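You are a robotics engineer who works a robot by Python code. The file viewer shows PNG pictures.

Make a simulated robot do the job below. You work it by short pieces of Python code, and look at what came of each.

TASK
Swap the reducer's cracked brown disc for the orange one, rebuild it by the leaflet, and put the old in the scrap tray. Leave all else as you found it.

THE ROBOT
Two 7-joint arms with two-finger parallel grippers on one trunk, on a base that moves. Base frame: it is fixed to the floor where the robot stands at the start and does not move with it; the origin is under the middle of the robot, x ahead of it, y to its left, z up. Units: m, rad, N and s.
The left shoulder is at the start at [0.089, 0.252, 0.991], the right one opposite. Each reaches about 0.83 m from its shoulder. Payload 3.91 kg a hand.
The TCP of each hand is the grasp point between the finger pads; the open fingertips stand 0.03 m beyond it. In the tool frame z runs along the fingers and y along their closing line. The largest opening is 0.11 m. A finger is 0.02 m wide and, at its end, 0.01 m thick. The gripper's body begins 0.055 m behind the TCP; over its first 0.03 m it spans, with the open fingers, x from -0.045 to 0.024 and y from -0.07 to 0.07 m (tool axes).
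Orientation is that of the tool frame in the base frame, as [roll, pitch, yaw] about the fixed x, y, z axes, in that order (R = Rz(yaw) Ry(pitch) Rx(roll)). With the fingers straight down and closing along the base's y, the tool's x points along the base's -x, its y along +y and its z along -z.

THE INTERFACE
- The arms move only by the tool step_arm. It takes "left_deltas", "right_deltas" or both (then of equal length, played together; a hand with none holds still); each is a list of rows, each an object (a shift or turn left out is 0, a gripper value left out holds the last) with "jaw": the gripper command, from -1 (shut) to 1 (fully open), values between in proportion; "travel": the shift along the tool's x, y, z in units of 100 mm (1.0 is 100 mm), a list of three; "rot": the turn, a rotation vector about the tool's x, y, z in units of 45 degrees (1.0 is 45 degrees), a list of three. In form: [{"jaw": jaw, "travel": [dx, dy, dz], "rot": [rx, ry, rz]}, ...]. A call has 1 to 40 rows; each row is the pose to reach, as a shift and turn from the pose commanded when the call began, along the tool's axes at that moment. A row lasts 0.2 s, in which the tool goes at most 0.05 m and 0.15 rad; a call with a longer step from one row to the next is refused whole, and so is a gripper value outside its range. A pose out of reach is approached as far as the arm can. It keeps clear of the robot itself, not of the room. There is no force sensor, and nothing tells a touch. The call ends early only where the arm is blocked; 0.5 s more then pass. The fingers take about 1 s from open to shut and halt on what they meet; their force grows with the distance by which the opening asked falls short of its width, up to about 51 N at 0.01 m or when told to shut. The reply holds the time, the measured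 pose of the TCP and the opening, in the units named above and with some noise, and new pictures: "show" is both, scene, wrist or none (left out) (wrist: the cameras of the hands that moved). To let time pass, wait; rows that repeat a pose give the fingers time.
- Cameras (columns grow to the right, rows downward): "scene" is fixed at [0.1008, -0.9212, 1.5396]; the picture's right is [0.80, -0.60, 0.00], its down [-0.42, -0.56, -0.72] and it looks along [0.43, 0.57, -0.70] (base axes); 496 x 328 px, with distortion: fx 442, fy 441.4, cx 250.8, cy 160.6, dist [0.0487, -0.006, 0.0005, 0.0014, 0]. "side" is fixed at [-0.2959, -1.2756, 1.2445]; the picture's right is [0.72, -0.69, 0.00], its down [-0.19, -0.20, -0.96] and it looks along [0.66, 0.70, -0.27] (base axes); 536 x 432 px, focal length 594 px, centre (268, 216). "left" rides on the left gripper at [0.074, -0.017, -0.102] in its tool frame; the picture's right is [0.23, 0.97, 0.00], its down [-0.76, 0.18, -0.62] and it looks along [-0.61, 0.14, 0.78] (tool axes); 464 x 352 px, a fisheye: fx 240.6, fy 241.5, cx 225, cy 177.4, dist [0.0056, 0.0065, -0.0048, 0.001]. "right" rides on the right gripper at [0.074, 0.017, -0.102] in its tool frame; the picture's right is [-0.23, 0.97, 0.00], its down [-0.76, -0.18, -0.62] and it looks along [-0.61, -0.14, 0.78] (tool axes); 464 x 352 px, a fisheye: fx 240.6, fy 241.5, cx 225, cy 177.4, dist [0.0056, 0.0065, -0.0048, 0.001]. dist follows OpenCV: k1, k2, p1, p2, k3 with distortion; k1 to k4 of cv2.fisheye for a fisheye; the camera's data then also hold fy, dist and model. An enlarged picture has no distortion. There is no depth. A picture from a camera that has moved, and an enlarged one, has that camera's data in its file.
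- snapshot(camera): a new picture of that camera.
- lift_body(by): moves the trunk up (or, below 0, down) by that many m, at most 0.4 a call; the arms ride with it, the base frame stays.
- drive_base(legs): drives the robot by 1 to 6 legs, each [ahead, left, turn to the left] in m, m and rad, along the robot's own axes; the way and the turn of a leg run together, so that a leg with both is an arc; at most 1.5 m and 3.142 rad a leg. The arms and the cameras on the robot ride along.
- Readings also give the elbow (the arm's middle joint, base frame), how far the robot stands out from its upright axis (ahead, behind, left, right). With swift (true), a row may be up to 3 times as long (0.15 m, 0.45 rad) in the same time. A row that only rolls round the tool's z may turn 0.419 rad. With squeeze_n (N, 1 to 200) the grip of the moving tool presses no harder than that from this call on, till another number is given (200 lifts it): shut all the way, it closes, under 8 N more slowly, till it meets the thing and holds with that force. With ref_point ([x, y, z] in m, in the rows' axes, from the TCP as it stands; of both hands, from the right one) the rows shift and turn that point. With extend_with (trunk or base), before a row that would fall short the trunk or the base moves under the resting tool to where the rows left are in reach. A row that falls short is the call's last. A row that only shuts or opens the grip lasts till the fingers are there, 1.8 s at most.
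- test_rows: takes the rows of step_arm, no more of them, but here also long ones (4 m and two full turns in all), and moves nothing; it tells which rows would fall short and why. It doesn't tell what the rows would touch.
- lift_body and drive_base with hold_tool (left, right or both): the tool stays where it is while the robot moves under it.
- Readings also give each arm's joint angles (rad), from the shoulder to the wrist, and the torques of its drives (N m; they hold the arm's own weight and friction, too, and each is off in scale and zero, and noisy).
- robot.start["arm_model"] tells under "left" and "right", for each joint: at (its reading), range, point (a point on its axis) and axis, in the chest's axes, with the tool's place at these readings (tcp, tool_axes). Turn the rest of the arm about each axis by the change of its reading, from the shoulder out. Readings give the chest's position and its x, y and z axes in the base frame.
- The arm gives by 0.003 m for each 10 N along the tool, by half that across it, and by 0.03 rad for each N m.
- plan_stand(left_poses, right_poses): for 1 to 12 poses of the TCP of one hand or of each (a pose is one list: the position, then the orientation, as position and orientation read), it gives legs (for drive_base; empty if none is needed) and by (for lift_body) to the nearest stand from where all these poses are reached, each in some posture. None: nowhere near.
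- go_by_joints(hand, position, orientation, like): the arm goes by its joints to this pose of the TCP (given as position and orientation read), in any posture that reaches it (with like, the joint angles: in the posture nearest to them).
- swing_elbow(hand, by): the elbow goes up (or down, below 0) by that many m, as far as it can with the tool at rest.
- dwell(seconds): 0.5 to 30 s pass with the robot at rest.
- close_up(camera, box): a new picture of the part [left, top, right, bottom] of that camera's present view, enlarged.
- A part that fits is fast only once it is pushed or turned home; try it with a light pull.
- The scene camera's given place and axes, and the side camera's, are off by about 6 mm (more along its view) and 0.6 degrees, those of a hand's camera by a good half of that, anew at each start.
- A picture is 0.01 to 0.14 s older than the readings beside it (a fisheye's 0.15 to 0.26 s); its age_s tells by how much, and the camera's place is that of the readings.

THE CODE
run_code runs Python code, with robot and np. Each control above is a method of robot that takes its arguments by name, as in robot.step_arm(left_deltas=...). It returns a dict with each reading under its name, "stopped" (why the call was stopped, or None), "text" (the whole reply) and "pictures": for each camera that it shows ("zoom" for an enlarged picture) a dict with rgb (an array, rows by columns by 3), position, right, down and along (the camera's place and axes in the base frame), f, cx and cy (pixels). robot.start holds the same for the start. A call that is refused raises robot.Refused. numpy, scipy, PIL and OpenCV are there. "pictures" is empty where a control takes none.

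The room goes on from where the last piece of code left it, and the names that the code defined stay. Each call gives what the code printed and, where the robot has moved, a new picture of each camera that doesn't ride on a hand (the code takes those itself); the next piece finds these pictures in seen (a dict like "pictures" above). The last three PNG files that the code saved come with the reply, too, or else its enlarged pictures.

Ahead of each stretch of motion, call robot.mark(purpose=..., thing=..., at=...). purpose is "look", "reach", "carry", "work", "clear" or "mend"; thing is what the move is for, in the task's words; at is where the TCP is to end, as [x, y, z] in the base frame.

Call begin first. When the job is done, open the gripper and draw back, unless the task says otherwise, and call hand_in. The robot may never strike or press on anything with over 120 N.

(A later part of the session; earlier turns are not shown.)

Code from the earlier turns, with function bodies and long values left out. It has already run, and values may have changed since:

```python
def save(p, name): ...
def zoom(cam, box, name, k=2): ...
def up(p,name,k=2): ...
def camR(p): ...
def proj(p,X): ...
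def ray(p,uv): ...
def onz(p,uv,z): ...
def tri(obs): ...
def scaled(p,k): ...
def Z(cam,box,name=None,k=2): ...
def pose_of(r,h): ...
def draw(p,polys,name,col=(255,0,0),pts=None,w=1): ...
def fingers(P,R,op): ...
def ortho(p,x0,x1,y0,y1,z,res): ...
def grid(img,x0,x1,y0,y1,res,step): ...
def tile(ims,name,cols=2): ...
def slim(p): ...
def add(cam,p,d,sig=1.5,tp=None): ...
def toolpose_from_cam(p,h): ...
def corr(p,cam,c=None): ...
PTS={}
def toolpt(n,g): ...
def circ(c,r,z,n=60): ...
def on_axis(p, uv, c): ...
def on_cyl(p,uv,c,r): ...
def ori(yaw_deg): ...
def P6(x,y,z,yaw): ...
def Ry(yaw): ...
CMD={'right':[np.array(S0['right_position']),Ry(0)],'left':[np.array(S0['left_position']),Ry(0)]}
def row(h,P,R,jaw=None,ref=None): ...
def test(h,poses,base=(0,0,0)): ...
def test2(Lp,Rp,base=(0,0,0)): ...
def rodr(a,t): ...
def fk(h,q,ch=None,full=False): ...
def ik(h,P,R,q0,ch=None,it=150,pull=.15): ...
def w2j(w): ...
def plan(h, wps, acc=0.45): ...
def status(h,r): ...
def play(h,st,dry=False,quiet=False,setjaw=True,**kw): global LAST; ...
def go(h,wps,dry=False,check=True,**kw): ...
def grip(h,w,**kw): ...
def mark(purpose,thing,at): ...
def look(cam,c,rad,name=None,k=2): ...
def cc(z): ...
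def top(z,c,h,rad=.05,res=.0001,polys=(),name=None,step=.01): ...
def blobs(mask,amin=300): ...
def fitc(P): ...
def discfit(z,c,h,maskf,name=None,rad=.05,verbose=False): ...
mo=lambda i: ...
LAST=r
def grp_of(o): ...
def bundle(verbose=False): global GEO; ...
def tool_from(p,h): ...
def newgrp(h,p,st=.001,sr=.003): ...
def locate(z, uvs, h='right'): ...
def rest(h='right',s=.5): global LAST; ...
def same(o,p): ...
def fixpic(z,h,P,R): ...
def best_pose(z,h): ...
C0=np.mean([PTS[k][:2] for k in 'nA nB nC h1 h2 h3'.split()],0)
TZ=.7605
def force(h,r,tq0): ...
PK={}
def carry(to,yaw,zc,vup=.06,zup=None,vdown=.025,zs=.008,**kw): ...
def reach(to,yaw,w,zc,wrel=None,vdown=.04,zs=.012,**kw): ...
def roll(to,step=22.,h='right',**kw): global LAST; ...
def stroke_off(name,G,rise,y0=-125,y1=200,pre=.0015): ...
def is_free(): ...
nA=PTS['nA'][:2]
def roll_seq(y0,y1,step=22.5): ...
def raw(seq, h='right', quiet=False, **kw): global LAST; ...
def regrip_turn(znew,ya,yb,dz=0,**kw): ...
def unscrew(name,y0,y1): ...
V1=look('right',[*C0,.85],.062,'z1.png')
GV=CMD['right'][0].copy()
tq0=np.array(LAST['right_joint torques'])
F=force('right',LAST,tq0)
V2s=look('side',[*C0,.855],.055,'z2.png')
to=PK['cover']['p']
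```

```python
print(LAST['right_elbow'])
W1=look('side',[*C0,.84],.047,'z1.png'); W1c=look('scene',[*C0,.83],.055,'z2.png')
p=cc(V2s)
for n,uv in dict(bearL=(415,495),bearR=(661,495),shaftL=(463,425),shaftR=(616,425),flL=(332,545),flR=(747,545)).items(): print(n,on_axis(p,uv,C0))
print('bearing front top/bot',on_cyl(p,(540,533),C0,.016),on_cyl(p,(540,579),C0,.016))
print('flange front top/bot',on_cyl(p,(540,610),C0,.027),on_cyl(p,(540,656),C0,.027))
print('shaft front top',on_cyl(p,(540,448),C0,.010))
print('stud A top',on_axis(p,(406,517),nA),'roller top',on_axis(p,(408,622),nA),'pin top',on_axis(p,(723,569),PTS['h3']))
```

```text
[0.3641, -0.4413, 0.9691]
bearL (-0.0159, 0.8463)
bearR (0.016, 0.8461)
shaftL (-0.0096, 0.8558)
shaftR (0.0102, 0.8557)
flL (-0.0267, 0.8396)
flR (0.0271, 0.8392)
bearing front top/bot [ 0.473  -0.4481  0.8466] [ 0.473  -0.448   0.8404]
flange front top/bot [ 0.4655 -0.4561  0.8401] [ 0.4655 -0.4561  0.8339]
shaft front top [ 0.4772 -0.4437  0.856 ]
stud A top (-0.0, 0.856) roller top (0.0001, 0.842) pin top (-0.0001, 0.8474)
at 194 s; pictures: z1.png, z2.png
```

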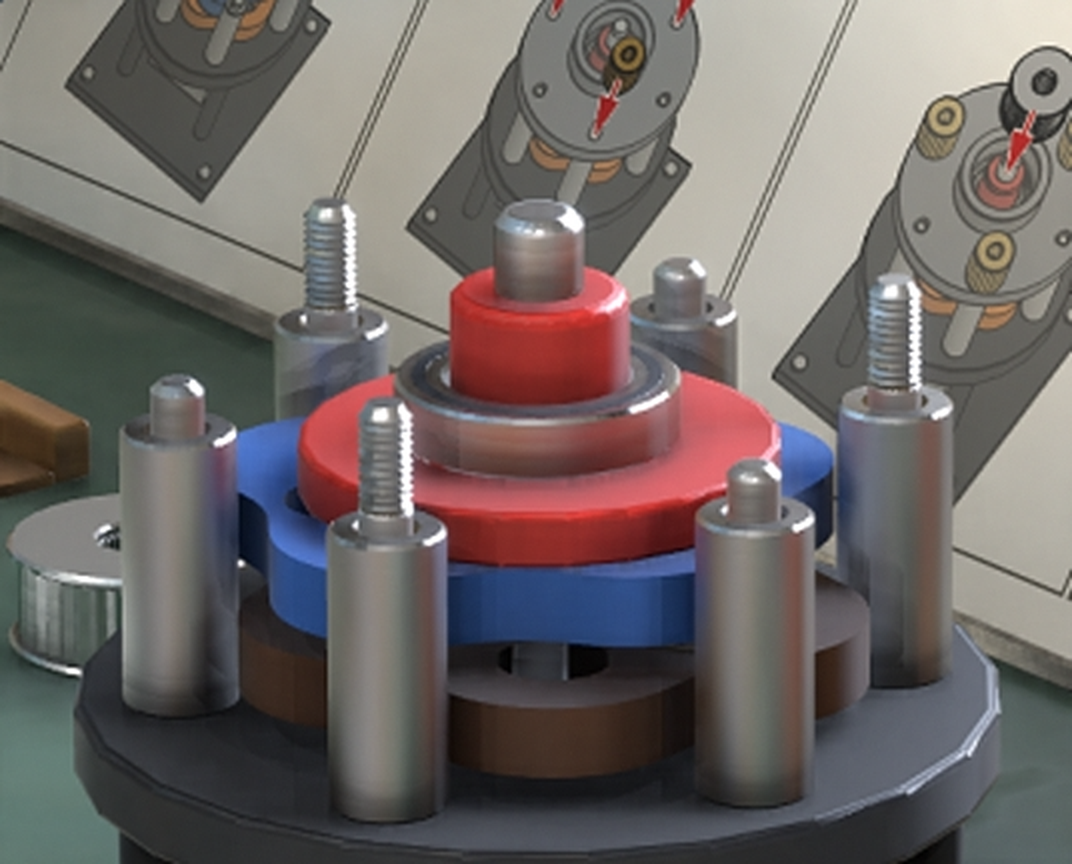

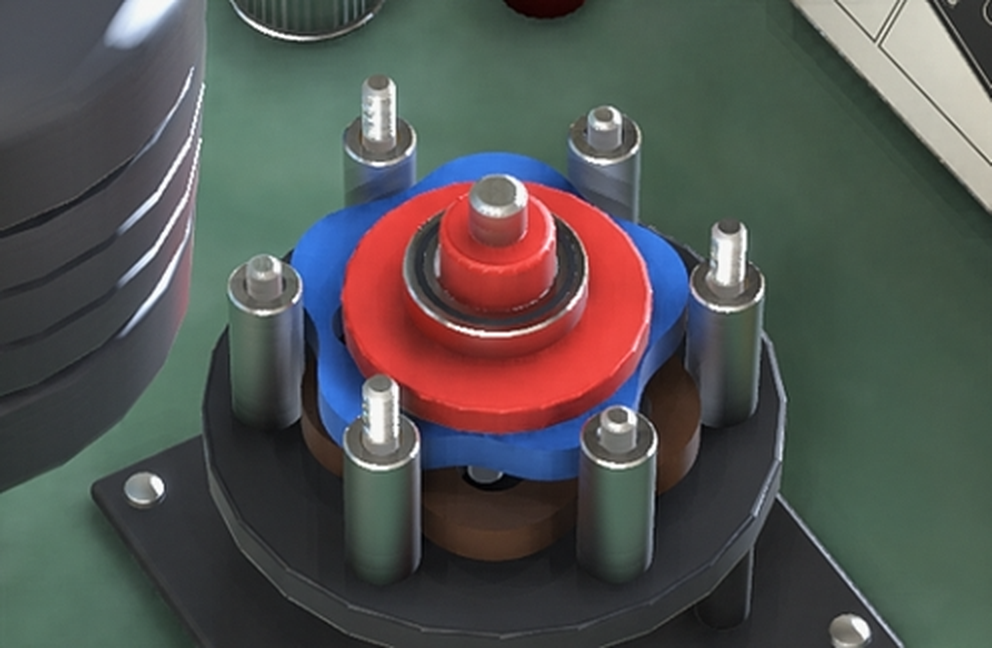

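```python
mark('clear','cover of the reducer',CMD['right'][0]+[0,0,.03])
grip('right',.056,quiet=True)
mark('reach','bearing of the reducer',[*C0,.8715])
go('right',[dict(z=.87,v=.15,r=.04),dict(p=[.47,-.30,.912],r=.04),dict(p=[*C0,.912],w=.043,r=.01),dict(z=.885,v=.1,r=.002),dict(z=.8715,v=.04)]); rest()
Be1=look('right',[*C0,.845],.062,'z1.png'); Be1s=look('side',[*C0,.845],.047,'z2.png')
```

```text
t=198.0 right P=[ 0.4841 -0.4356  0.8722] dP(mm)=[0.4 0.6 0.7] dR(mrad)=[ 1.  0. -2.] yaw=23.0 open=0.0431 q=[ 2.2   1.29 -1.35  1.82  1.62 -1.78  0.14] chz=1.0014 
t=198.5 right P=[ 0.484  -0.4355  0.8725] dP(mm)=[0.3 0.7 1. ] dR(mrad)=[ 1.  0. -2.] yaw=23.0 open=0.0431 q=[ 2.2   1.29 -1.35  1.82  1.62 -1.78  0.14] chz=1.0014
at 199 s; pictures: scene, side, z1.png, z2.png
```

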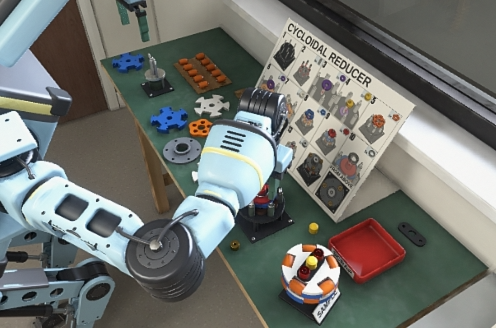

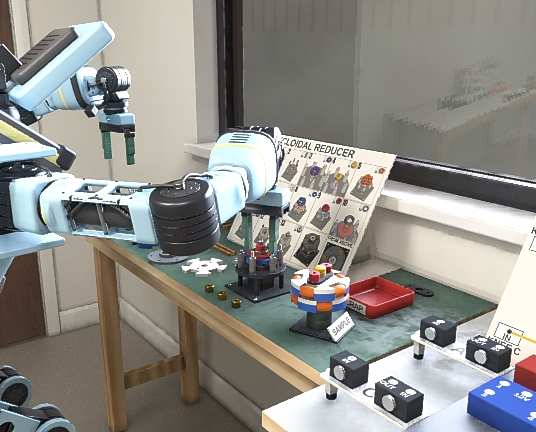

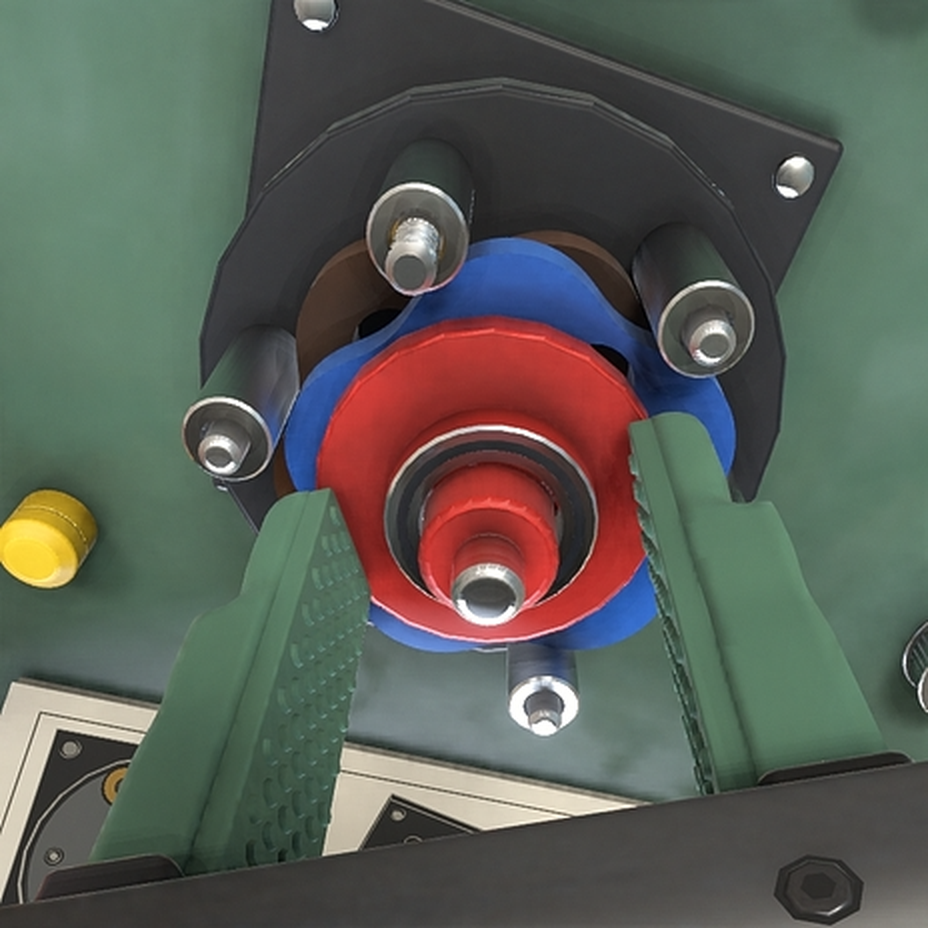

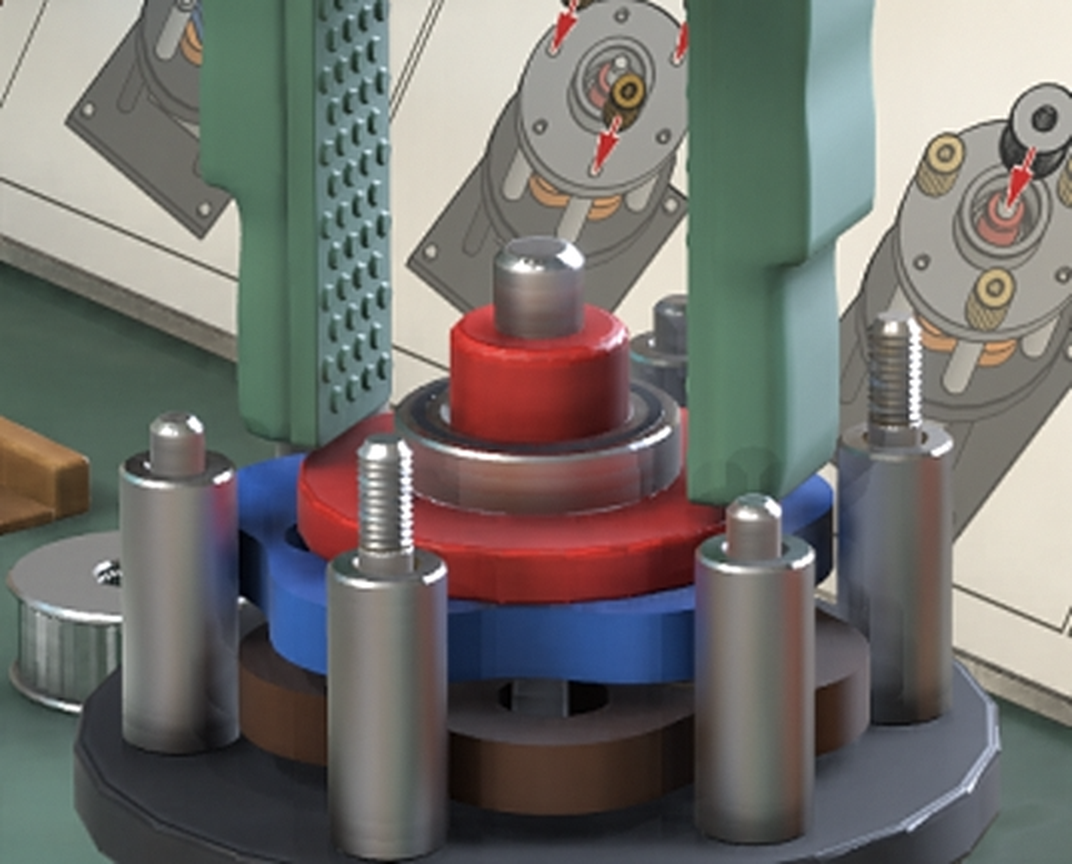

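```python
for n,a,z in (('p2',22.9,.8474),('pB',82.9,.856),('p1',142.9,.8474),('pA',202.9,.856),('p3',262.9,.8474),('pC',322.9,.856)):
    PTS[n]=np.r_[C0+.04*np.array([np.cos(np.radians(a)),np.sin(np.radians(a))]),z]
P,R=locate(Be1,dict(pA=(408,270),p1=(712,345),p3=(219,457),p2=(543,722),S1=(795,176),yc=(40,553)))
grip('right',0,squeeze_n=30)
GBe=CMD['right'][0].copy(); tq0=np.array(LAST['right_joint torques'])
mark('carry','bearing of the reducer',[.412,-.32,.792])
go('right',[dict(z=GBe[2]+.005,v=.02)]); print(force('right',LAST,tq0))
s=look('side',[*C0,.845],.047,'z1.png')
```

```text
locate: P [ 0.4838 -0.4357  0.8731] rot [-5.3 -2.8 -4.1] rms px 1.35 cmd [ 0.4837 -0.4362  0.8715]
t=199.5 right P=[ 0.484  -0.4356  0.8725] dP(mm)=[0.3 0.6 1. ] dR(mrad)=[ 1.  0. -2.] yaw=23.0 open=0.031 q=[ 2.2   1.29 -1.35  1.82  1.62 -1.78  0.14] chz=1.0014 
t=200.2 right P=[ 0.4841 -0.4361  0.876 ] dP(mm)=[ 0.4  0.1 -0.5] dR(mrad)=[ 1.  0. -2.] yaw=23.0 open=0.031 q=[ 2.21  1.28 -1.35  1.81  1.63 -1.79  0.14] chz=1.0014 
(array([ 1.1,  0.8, -0.6]), array([ 0.09, -0.71, -0.29, -0.16,  0.08, -0.06,  0.02]))
at 200 s; pictures: scene, side, z1.png
```

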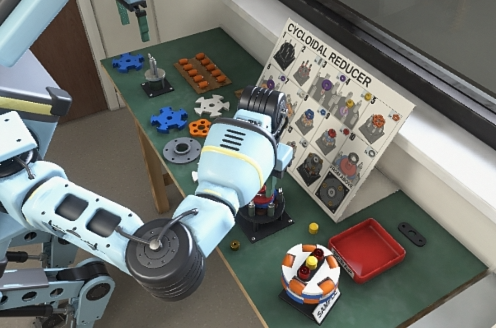

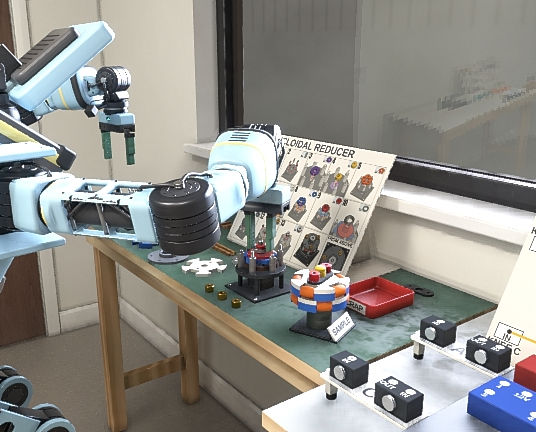

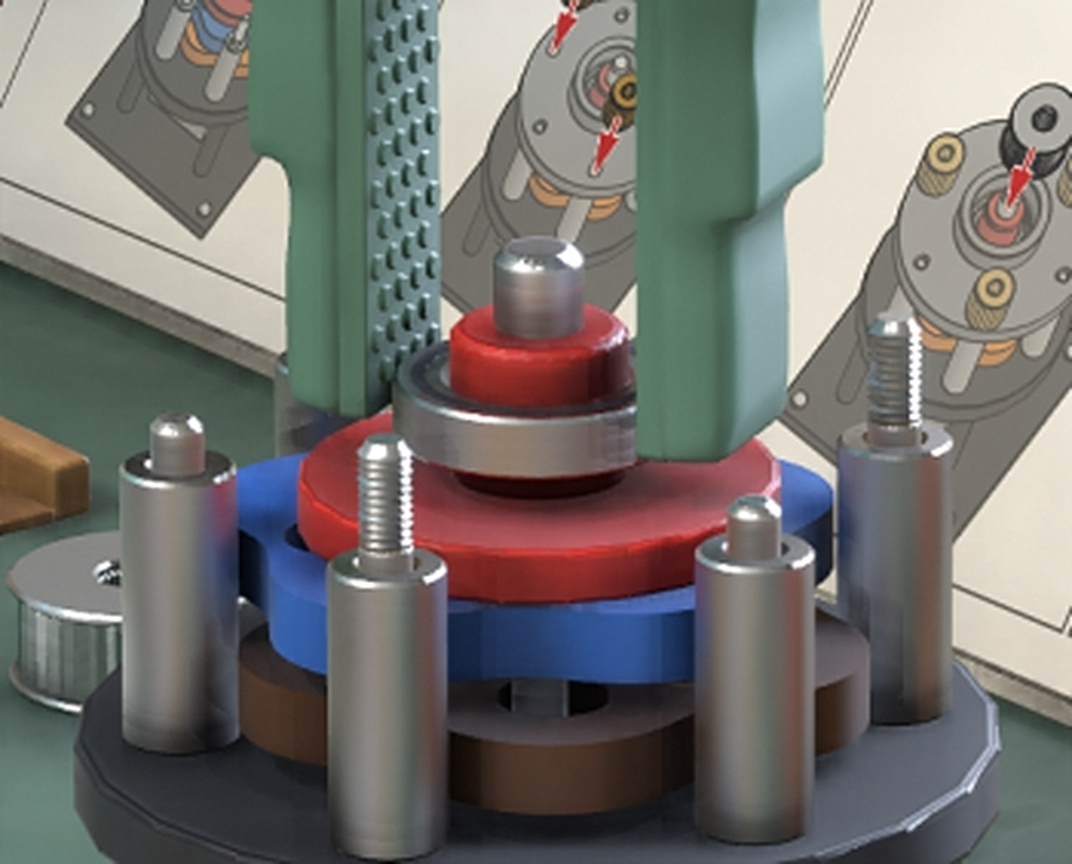

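```python
PK['bearing']=dict(g=GBe.copy(),yaw=23,p=np.array([.412,-.320,GBe[2]-(.8402-TZ)-.0002]),pyaw=23)
to=PK['bearing']['p']; mark('carry','bearing of the reducer',to)
go('right',[dict(z=.889,v=.03,r=.002),dict(z=.912,v=.1,r=.01),dict(p=[to[0],to[1],.905],r=.03),dict(z=to[2]+.008,v=.14,r=.003),dict(z=to[2],v=.025)])
PK['bearing']['pic']=look('right',[*to[:2],.767],.05,'z3.png')
mark('clear','bearing of the reducer',CMD['right'][0]+[0,0,.03])
grip('right',.044,quiet=True)
mark('reach','red carrier of the reducer',[*C0,.873])
go('right',[dict(z=.91,v=.15,r=.025),dict(p=[*C0,.91],w=.034,r=.01),dict(z=.885,v=.1,r=.002),dict(z=.8725,v=.04)]); rest()
Ca1=look('right',[*C0,.845],.062,'z1.png'); Ca1s=look('side',[*C0,.84],.047,'z2.png')
```

```text
t=202.9 right P=[ 0.4132 -0.3213  0.7924] dP(mm)=[ 1.2 -1.3  0.8] dR(mrad)=[ 1.  0. -2.] yaw=23.0 open=0.031 q=[ 2.03  1.26 -1.42  2.25  1.52 -1.6   0.59] chz=1.0042 
t=206.3 right P=[ 0.4845 -0.4362  0.8715] dP(mm)=[ 0.8 -0.  -1. ] dR(mrad)=[ 0. -2. -2.] yaw=23.0 open=0.0338 q=[ 2.17  1.29 -1.33  1.82  1.62 -1.78  0.13] chz=1.004 
t=206.8 right P=[ 0.4846 -0.436   0.8715] dP(mm)=[ 0.9  0.2 -1. ] dR(mrad)=[ 0. -2. -2.] yaw=23.0 open=0.0338 q=[ 2.17  1.29 -1.33  1.82  1.62 -1.78  0.13] chz=1.004
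at 207 s; pictures: scene, side, z3.png, z1.png, z2.png
```

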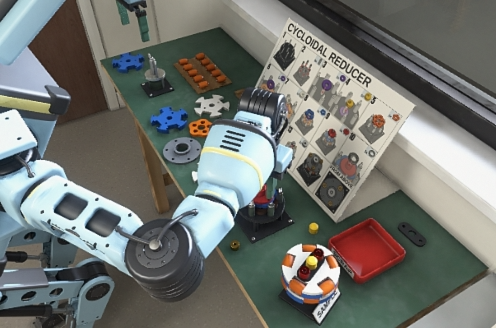

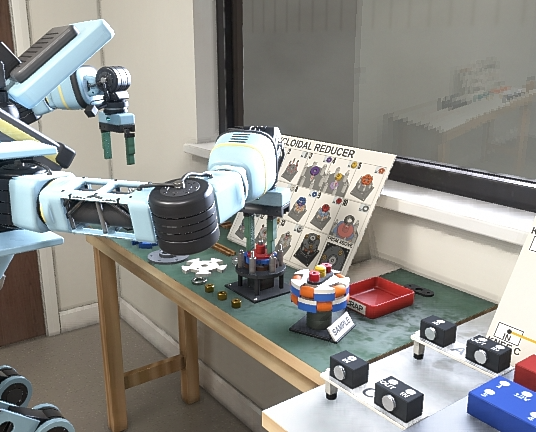

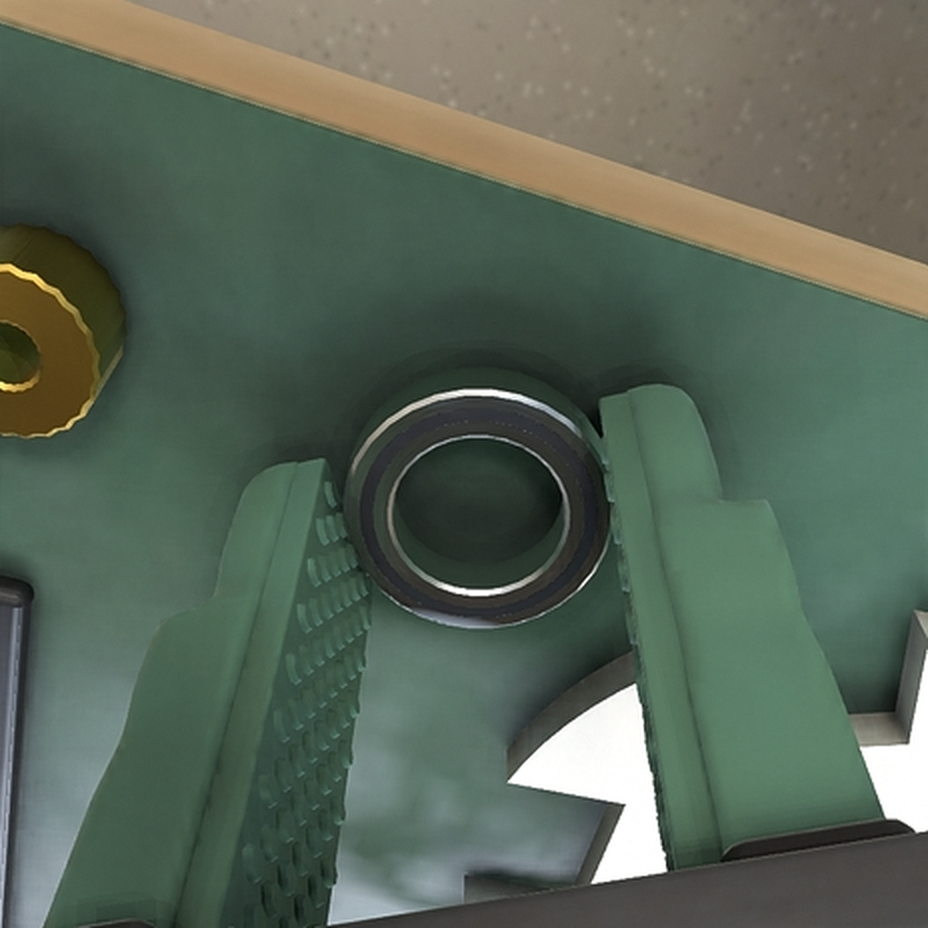

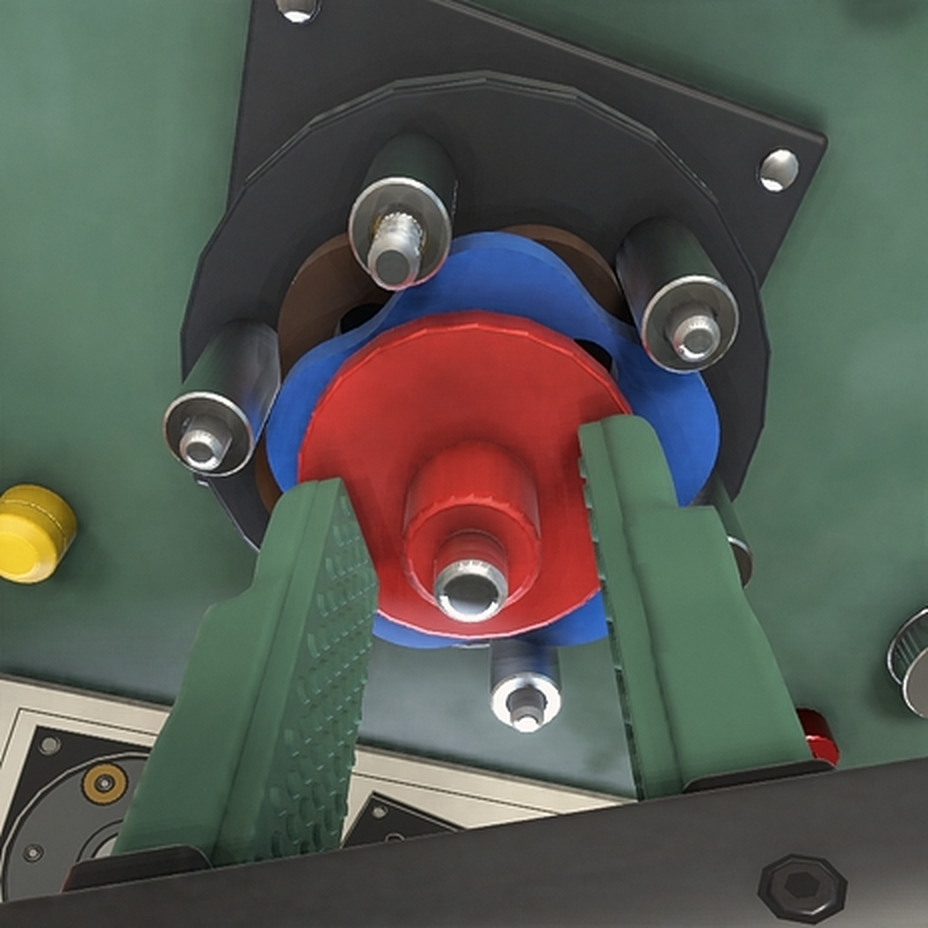

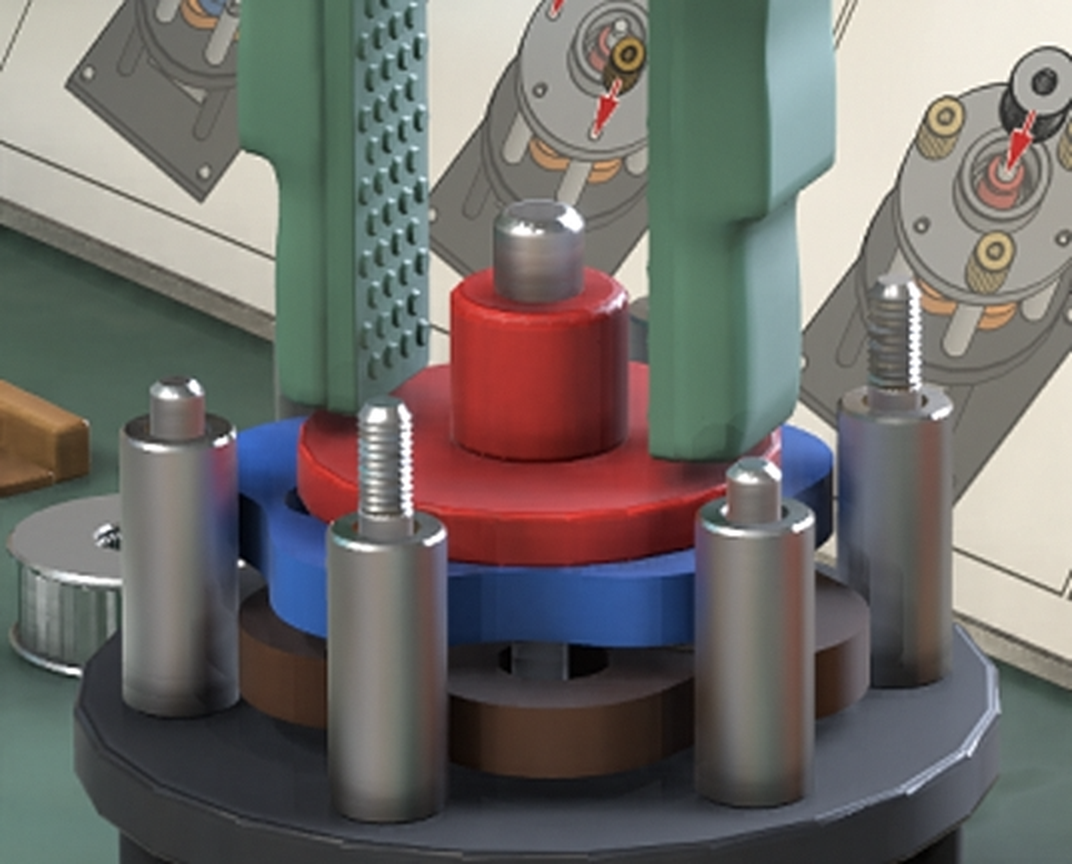

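```python
P,R=locate(Ca1,dict(pA=(392,266),p1=(696,342),p3=(200,452),p2=(526,719),S1=(779,171),yc=(17,547)))
grip('right',0,squeeze_n=35)
GCa=CMD['right'][0].copy(); tq0=np.array(LAST['right_joint torques'])
mark('carry','red carrier of the reducer',[.532,-.2,.817])
go('right',[dict(z=GCa[2]+.02,v=.03,r=.002),dict(z=GCa[2]+.05,v=.08)]); print(force('right',LAST,tq0)); rest()
Ca2=look('right',[*C0,.86],.07,'z1.png'); Ca2s=look('side',[*C0,.858],.055,'z2.png'); Ca2c=look('scene',[*C0,.83],.055,'z3.png')
```

```text
locate: P [ 0.4835 -0.436   0.8736] rot [-4.6 -5.2 -0.5] rms px 1.2 cmd [ 0.4837 -0.4362  0.8725]
t=208.3 right P=[ 0.4846 -0.436   0.8715] dP(mm)=[ 0.9  0.2 -1. ] dR(mrad)=[ 0. -2. -2.] yaw=23.0 open=0.0189 q=[ 2.17  1.29 -1.33  1.82  1.62 -1.78  0.13] chz=1.004 
t=209.8 right P=[ 0.4835 -0.4357  0.9214] dP(mm)=[-0.2  0.5 -1.1] dR(mrad)=[ 1. -2. -2.] yaw=23.0 open=0.0189 q=[ 2.25  1.25 -1.27  1.78  1.66 -1.9   0.14] chz=1.004 
(array([1.5, 1.9, 1.4]), array([ 0.96, -1.35,  0.21, -0.02,  0.1 , -0.1 ,  0.  ]))
t=210.3 right P=[ 0.4834 -0.4357  0.9213] dP(mm)=[-0.3  0.5 -1.2] dR(mrad)=[ 0. -2. -2.] yaw=23.0 open=0.0189 q=[ 2.25  1.25 -1.27  1.78  1.66 -1.91  0.14] chz=1.004
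at 210 s; pictures: scene, side, z1.png, z2.png, z3.png
```

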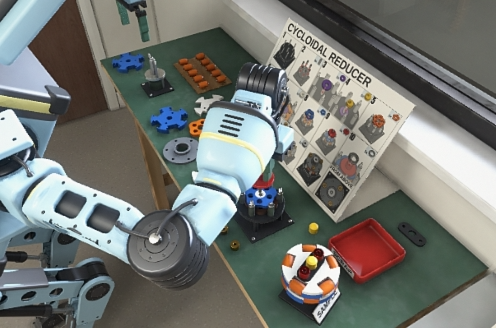

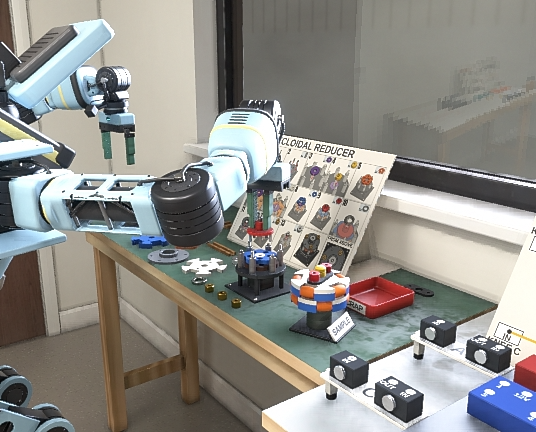

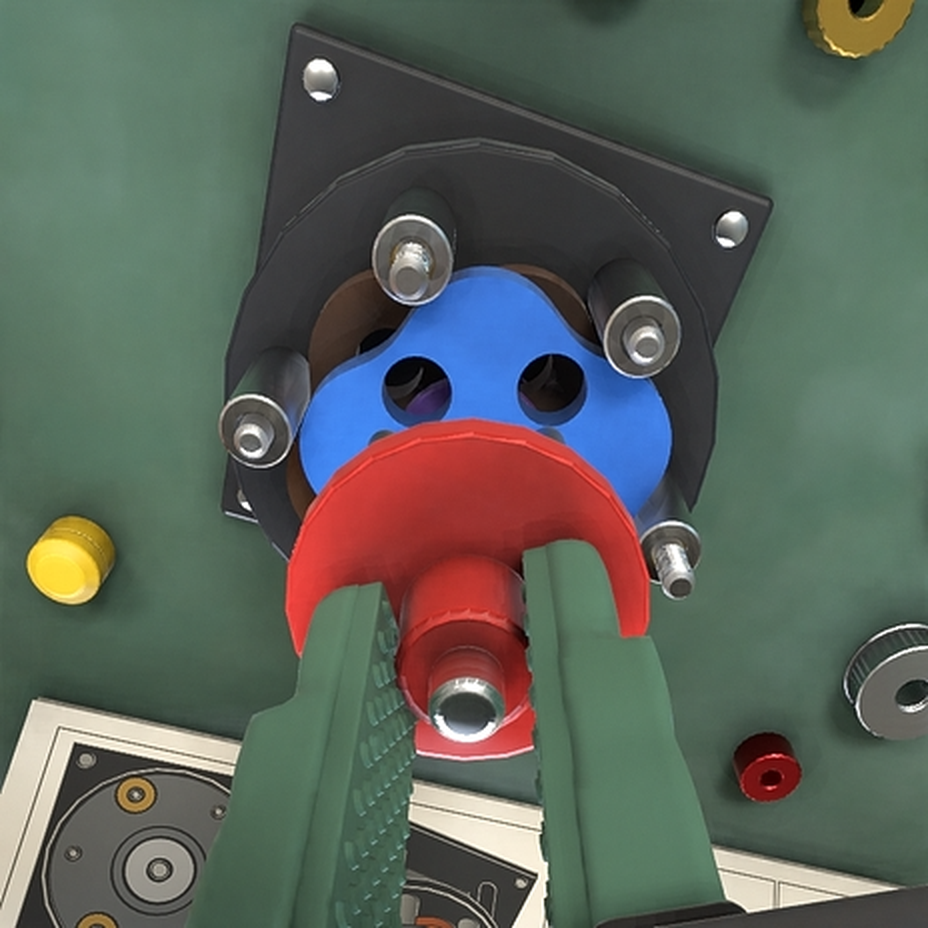

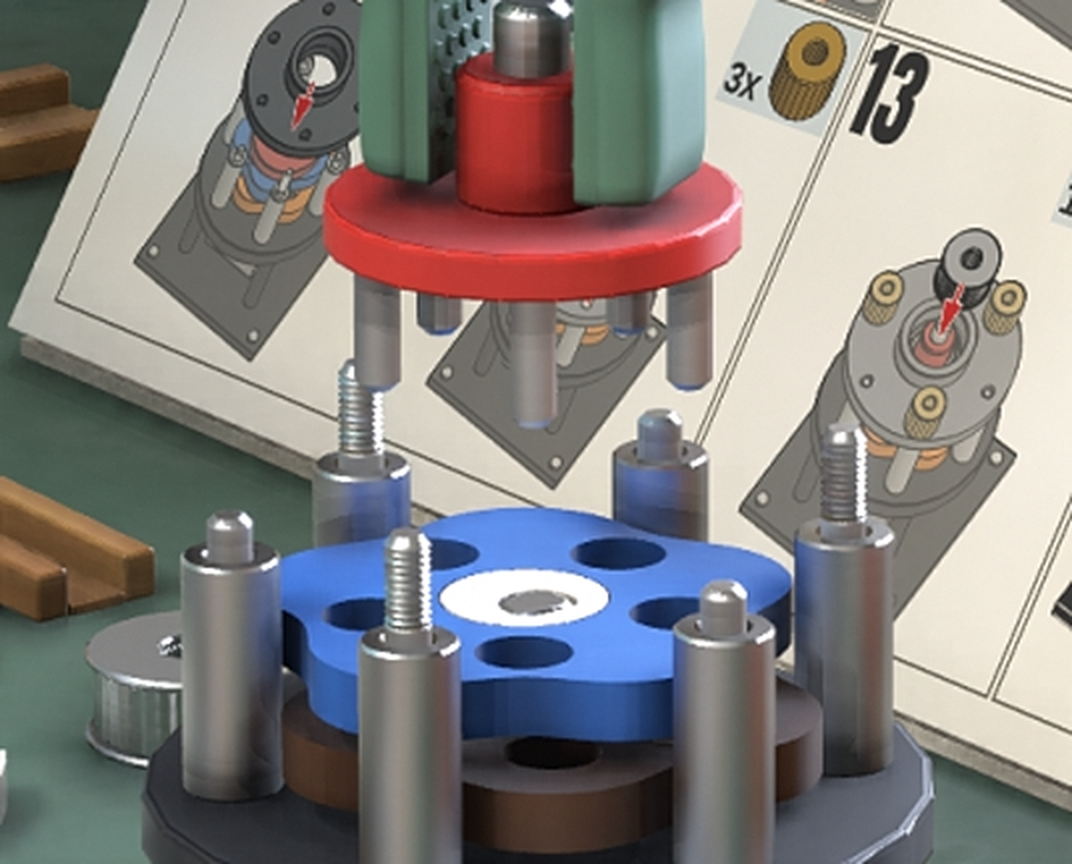

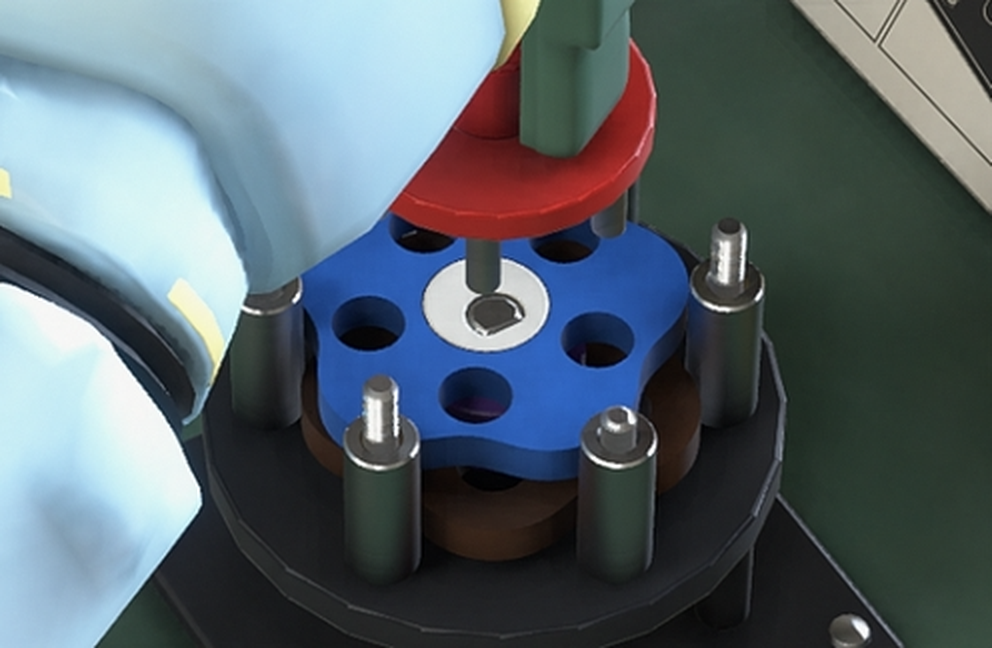

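```python
p=cc(Ca2s); ctr=np.array([.4835,-.4357])
fl=on_cyl(p,(535,301),ctr,.027); pin=on_cyl(p,(535,429),ctr,.023); print('flange bottom',fl,'pin bottom',pin, fl[2]-pin[2])
zt=CMD['right'][0][2]-(pin[2]-TZ)-.0008; print(zt)
PK['carrier']=dict(g=GCa.copy(),yaw=23,p=np.array([.532,-.202,zt]),pyaw=23)
to=PK['carrier']['p']; mark('carry','red carrier of the reducer',to)
go('right',[dict(p=[.51,-.31,.922],r=.04),dict(p=[to[0],to[1],.885],r=.03),dict(z=to[2]+.008,v=.14,r=.003),dict(z=to[2],v=.02)]); rest()
print(LAST['right_joint torques'],LAST['right_elbow'])
PK['carrier']['pic']=look('right',[*to[:2],.785],.06,'z1.png'); look('side',[*to[:2],.775],.05,'z2.png'); D1c=look('scene',[*C0,.83],.05,'z3.png')
```

```text
flange bottom [ 0.4654 -0.4557  0.8833] pin bottom [ 0.468  -0.4527  0.865 ] 0.01828708609949281
0.8171939615027822
t=213.0 right P=[ 0.5314 -0.2028  0.8165] dP(mm)=[-0.6 -0.8 -0.7] dR(mrad)=[-1. -0. -2.] yaw=23.0 open=0.0189 q=[ 2.13  0.74 -1.43  1.8   1.54 -1.67  0.66] chz=1.0026 
t=213.5 right P=[ 0.5314 -0.2028  0.817 ] dP(mm)=[-0.6 -0.8 -0.2] dR(mrad)=[ 0. -2. -2.] yaw=23.0 open=0.0189 q=[ 2.13  0.74 -1.43  1.8   1.54 -1.67  0.66] chz=1.0026 
[14.01, 1.81, 10.24, 0.73, 0.18, -0.15, -0.06] [0.355, -0.4534, 0.9771]
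at 214 s; pictures: scene, side, z1.png, z2.png, z3.png
```

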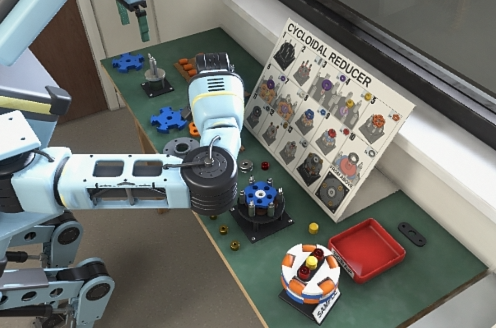

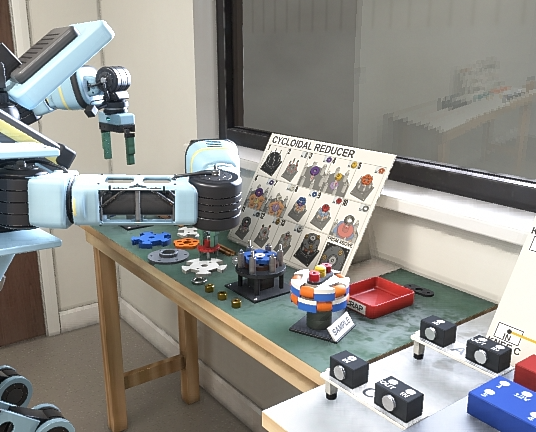

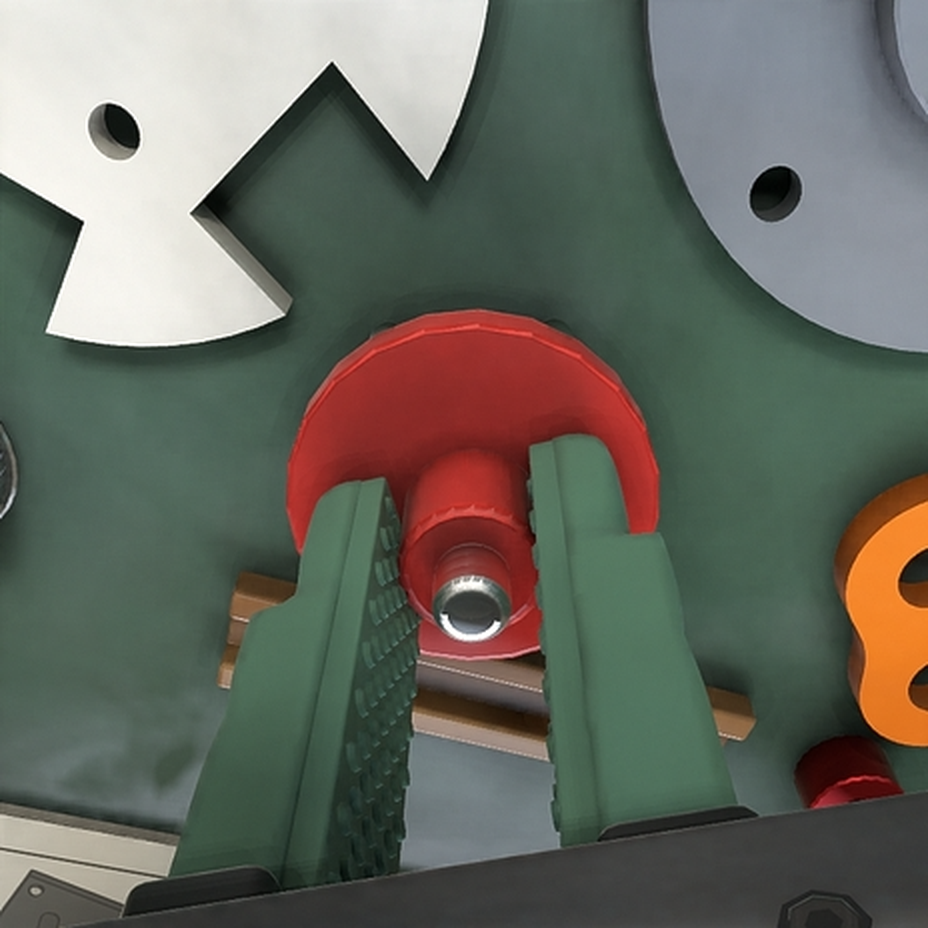

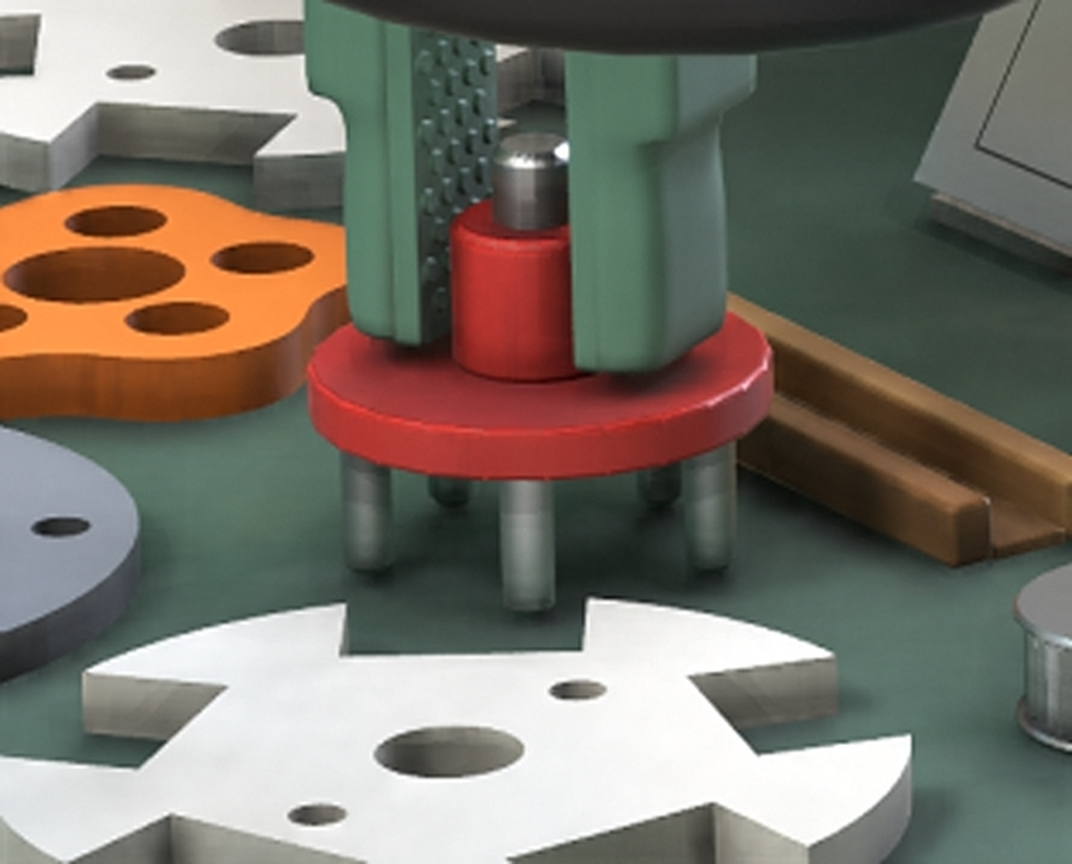

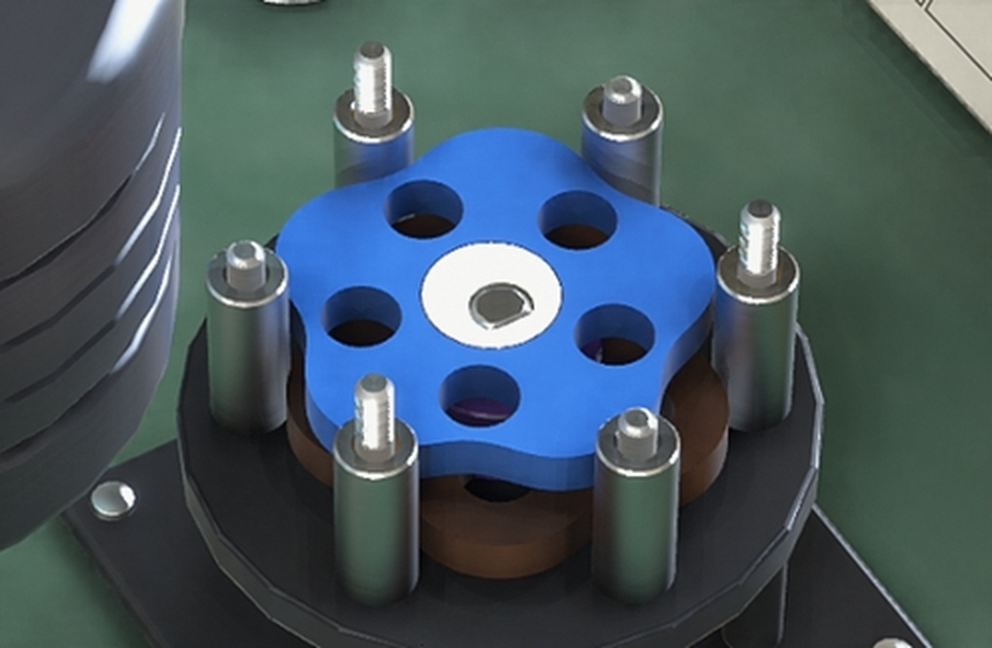

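```python
p=cc(D1c)
print('pin check',onz(p,(372,50),.856)-PTS['pB'],onz(p,(374,382),.856)-PTS['pA'],onz(p,(760,208),.856)-PTS['pC'])
print(tri([(p,(491,295)),(cc(Ca2s),(524,597))]))
hs=np.array([onz(p,uv,.834)[:2] for uv in [(424,209),(577,220),(615,335),(480,396),(362,316)]]); cb,rb=fitc(hs); print(cb,rb,cb-C0,np.degrees(np.arctan2(*(cb-C0)[::-1])),np.degrees(np.arctan2(*(hs-cb).T[::-1])))
def disc_outline(c,lobe_deg,z,n=200):
    # cycloid: 6 pins on R=40, roller r, e
    e=.0028; Rr=.040; rr=.0072; t=np.linspace(0,2*np.pi,n)
    x=Rr*np.cos(t)+e*np.cos(6*t); y=Rr*np.sin(t)+e*np.sin(6*t); dx=-Rr*np.sin(t)-6*e*np.sin(6*t); dy=Rr*np.cos(t)+6*e*np.cos(6*t); L=np.hypot(dx,dy)
    Q=np.c_[x-rr*dy/L,y+rr*dx/L]; a=np.radians(lobe_deg); Q=Q@np.array([[np.cos(a),np.sin(a)],[-np.sin(a),np.cos(a)]])
    return np.c_[Q+c[:2],np.full(n,z)]
aH=np.degrees(np.angle(np.exp(5j*np.arctan2(*(hs-cb).T[::-1])).sum()))/5; print(aH)
top(D1c,C0,.834,rad=.055,res=.00012,polys=[disc_outline(cb,aH+36,.834)]+[circ(PTS[k],.0065,0) for k in 'pA pB pC p1 p2 p3'.split()],name='z1.png');
```

```text
pin check [-0.0002 -0.0005  0.    ] [-0.     -0.0003  0.    ] [-0.0003 -0.0004  0.    ]
(array([ 0.4835, -0.4338,  0.8338]), [np.float64(0.1), np.float64(0.1)])
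[ 0.4836 -0.434 ] 0.020951755512306575 [-0.0001  0.0021] 93.12914418295131 [  82.7568   11.1788  -61.4579 -133.136   154.5195]
10.772222769799466
at 214 s; pictures: z1.png
```

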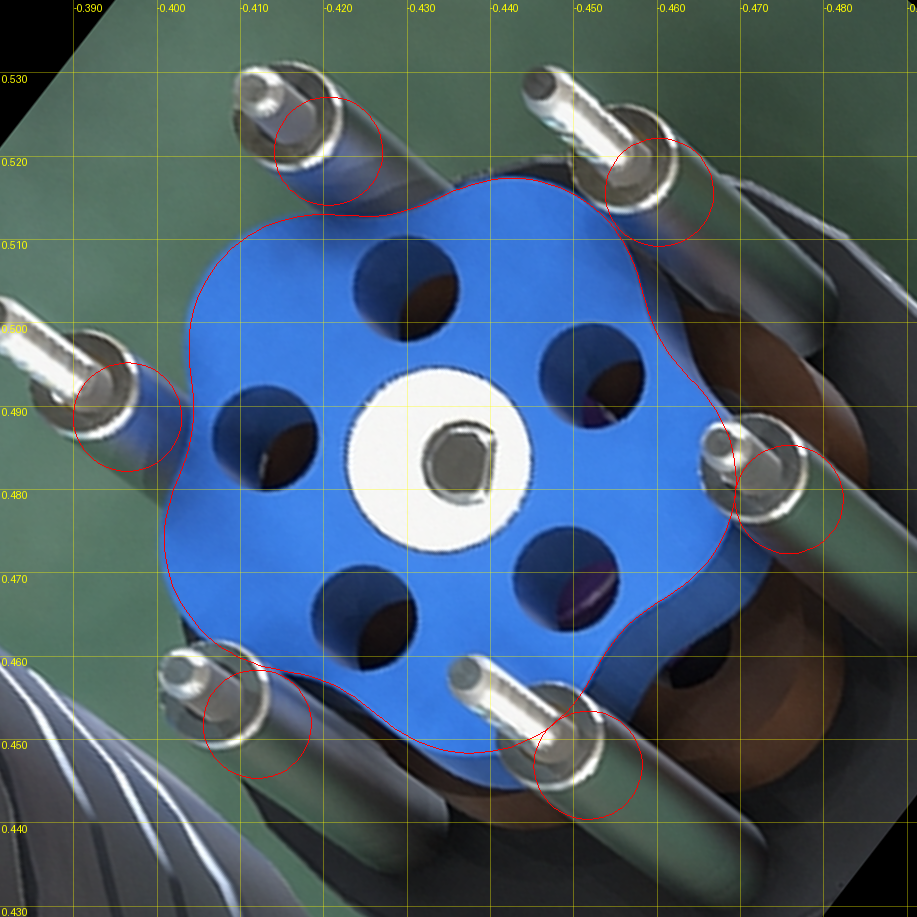

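```python
ROL=np.array([PTS[k][:2] for k in 'pA pB pC p1 p2 p3'.split()])
def grasp_eval(c,lobe,th,s,margin=.004):
    u=np.array([np.cos(np.radians(th)),np.sin(np.radians(th))]); n=np.array([-u[1],u[0]])
    Q=disc_outline(c,lobe,0,3000)[:,:2]-C0; a=Q@u; l=Q@n-s; out={}
    m=np.abs(l)<=.01; hi=a[m].max(); lo=a[m].min()
    def edges(sg): 
        e=[(sg*a[(np.abs(l-x)<.0002)&(sg*a>0)]).max() for x in (-.0098,.0098)]; return e
    cl=[]
    for sg,f in ((1,hi),(-1,-lo)):
        for r in ROL-C0:
            ra=sg*(r@u); rl=r@n-s
            cl.append(np.hypot(max(f-ra,ra-(f+margin+.016),0),max(abs(rl)-.01,0))-.0065)
    eh=edges(1); el=edges(-1)
    return dict(w=hi-lo,ctr=C0+u*(hi+lo)/2+n*s,clear=min(cl),dh=(eh[1]-eh[0]),dl=(el[1]-el[0]),chi=l[m][a[m].argmax()],clo=l[m][a[m].argmin()])
cB=C0+.0027*np.array([np.cos(np.radians(83)),np.sin(np.radians(83))])
for th in (47,49,50,51,53,113,115,116,117,119,173):
    for s in (-.002,-.001,0,.001,.002):
        g=grasp_eval(cB,46.8,th,s)
        if g['clear']>.0009: print(th,s,'w %.1f clear %.1f dh %.2f dl %.2f contact %.1f %.1f'%tuple(1000*g[k] for k in ('w','clear','dh','dl','chi','clo')))
```

```text
49 0 w 67.8 clear 1.1 dh 1.19 dl -1.29 contact 0.7 -9.6
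50 -0.001 w 68.0 clear 1.1 dh 2.10 dl -1.86 contact 1.4 -8.4
50 0 w 68.0 clear 1.7 dh 0.55 dl -1.71 contact 0.4 -9.4
51 -0.001 w 68.2 clear 1.7 dh 1.50 dl -2.23 contact 1.0 -8.1
51 0 w 68.2 clear 2.3 dh -0.01 dl -2.13 contact -0.0 -9.1
51 0.001 w 68.2 clear 1.3 dh -1.55 dl -1.98 contact -1.0 -10.0
53 -0.002 w 68.4 clear 1.4 dh 1.89 dl -2.86 contact 1.2 -6.5
53 -0.001 w 68.4 clear 2.4 dh 0.33 dl -2.94 contact 0.2 -7.5
53 0 w 68.4 clear 3.4 dh -1.20 dl -2.91 contact -0.8 -8.5
53 0.001 w 68.4 clear 2.6 dh -2.72 dl -2.81 contact -1.8 -9.5
53 0.002 w 68.4 clear 1.6 dh -4.20 dl -2.68 contact -2.8 -10.0
113 -0.002 w 68.4 clear 1.4 dh 4.00 dl 2.50 contact 2.6 10.0
113 -0.001 w 68.4 clear 2.4 dh 2.52 dl 2.65 contact 1.6 9.7
113 0 w 68.4 clear 3.4 dh 1.00 dl 2.76 contact 0.6 8.7
113 0.001 w 68.4 clear 2.6 dh -0.54 dl 2.80 contact -0.4 7.7
113 0.002 w 68.4 clear 1.6 dh -2.10 dl 2.75 contact -1.4 6.7
115 -0.001 w 68.1 clear 1.2 dh 1.35 dl 1.81 contact 0.9 10.0
115 0 w 68.1 clear 2.2 dh -0.19 dl 1.96 contact -0.1 9.2
115 0.001 w 68.1 clear 1.6 dh -1.70 dl 2.08 contact -1.1 8.2
116 0 w 67.9 clear 1.6 dh -0.75 dl 1.54 contact -0.5 9.4
116 0.001 w 67.9 clear 0.9 dh -2.35 dl 1.69 contact -1.5 8.4
117 0 w 67.7 clear 1.0 dh -1.36 dl 1.11 contact -0.9 9.7
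173 -0.002 w 69.3 clear 1.4 dh 5.40 dl 5.40 contact 5.4 5.5
173 -0.001 w 69.3 clear 2.4 dh 4.72 dl 4.72 contact 4.4 4.5
173 0 w 69.3 clear 3.4 dh 3.80 dl 3.89 contact 3.4 3.5
173 0.001 w 69.3 clear 2.4 dh 2.83 dl 2.93 contact 2.4 2.5
173 0.002 w 69.3 clear 1.4 dh 1.62 dl 1.77 contact 1.4 1.5
at 214 s; pictures: none, as the robot has not moved
```

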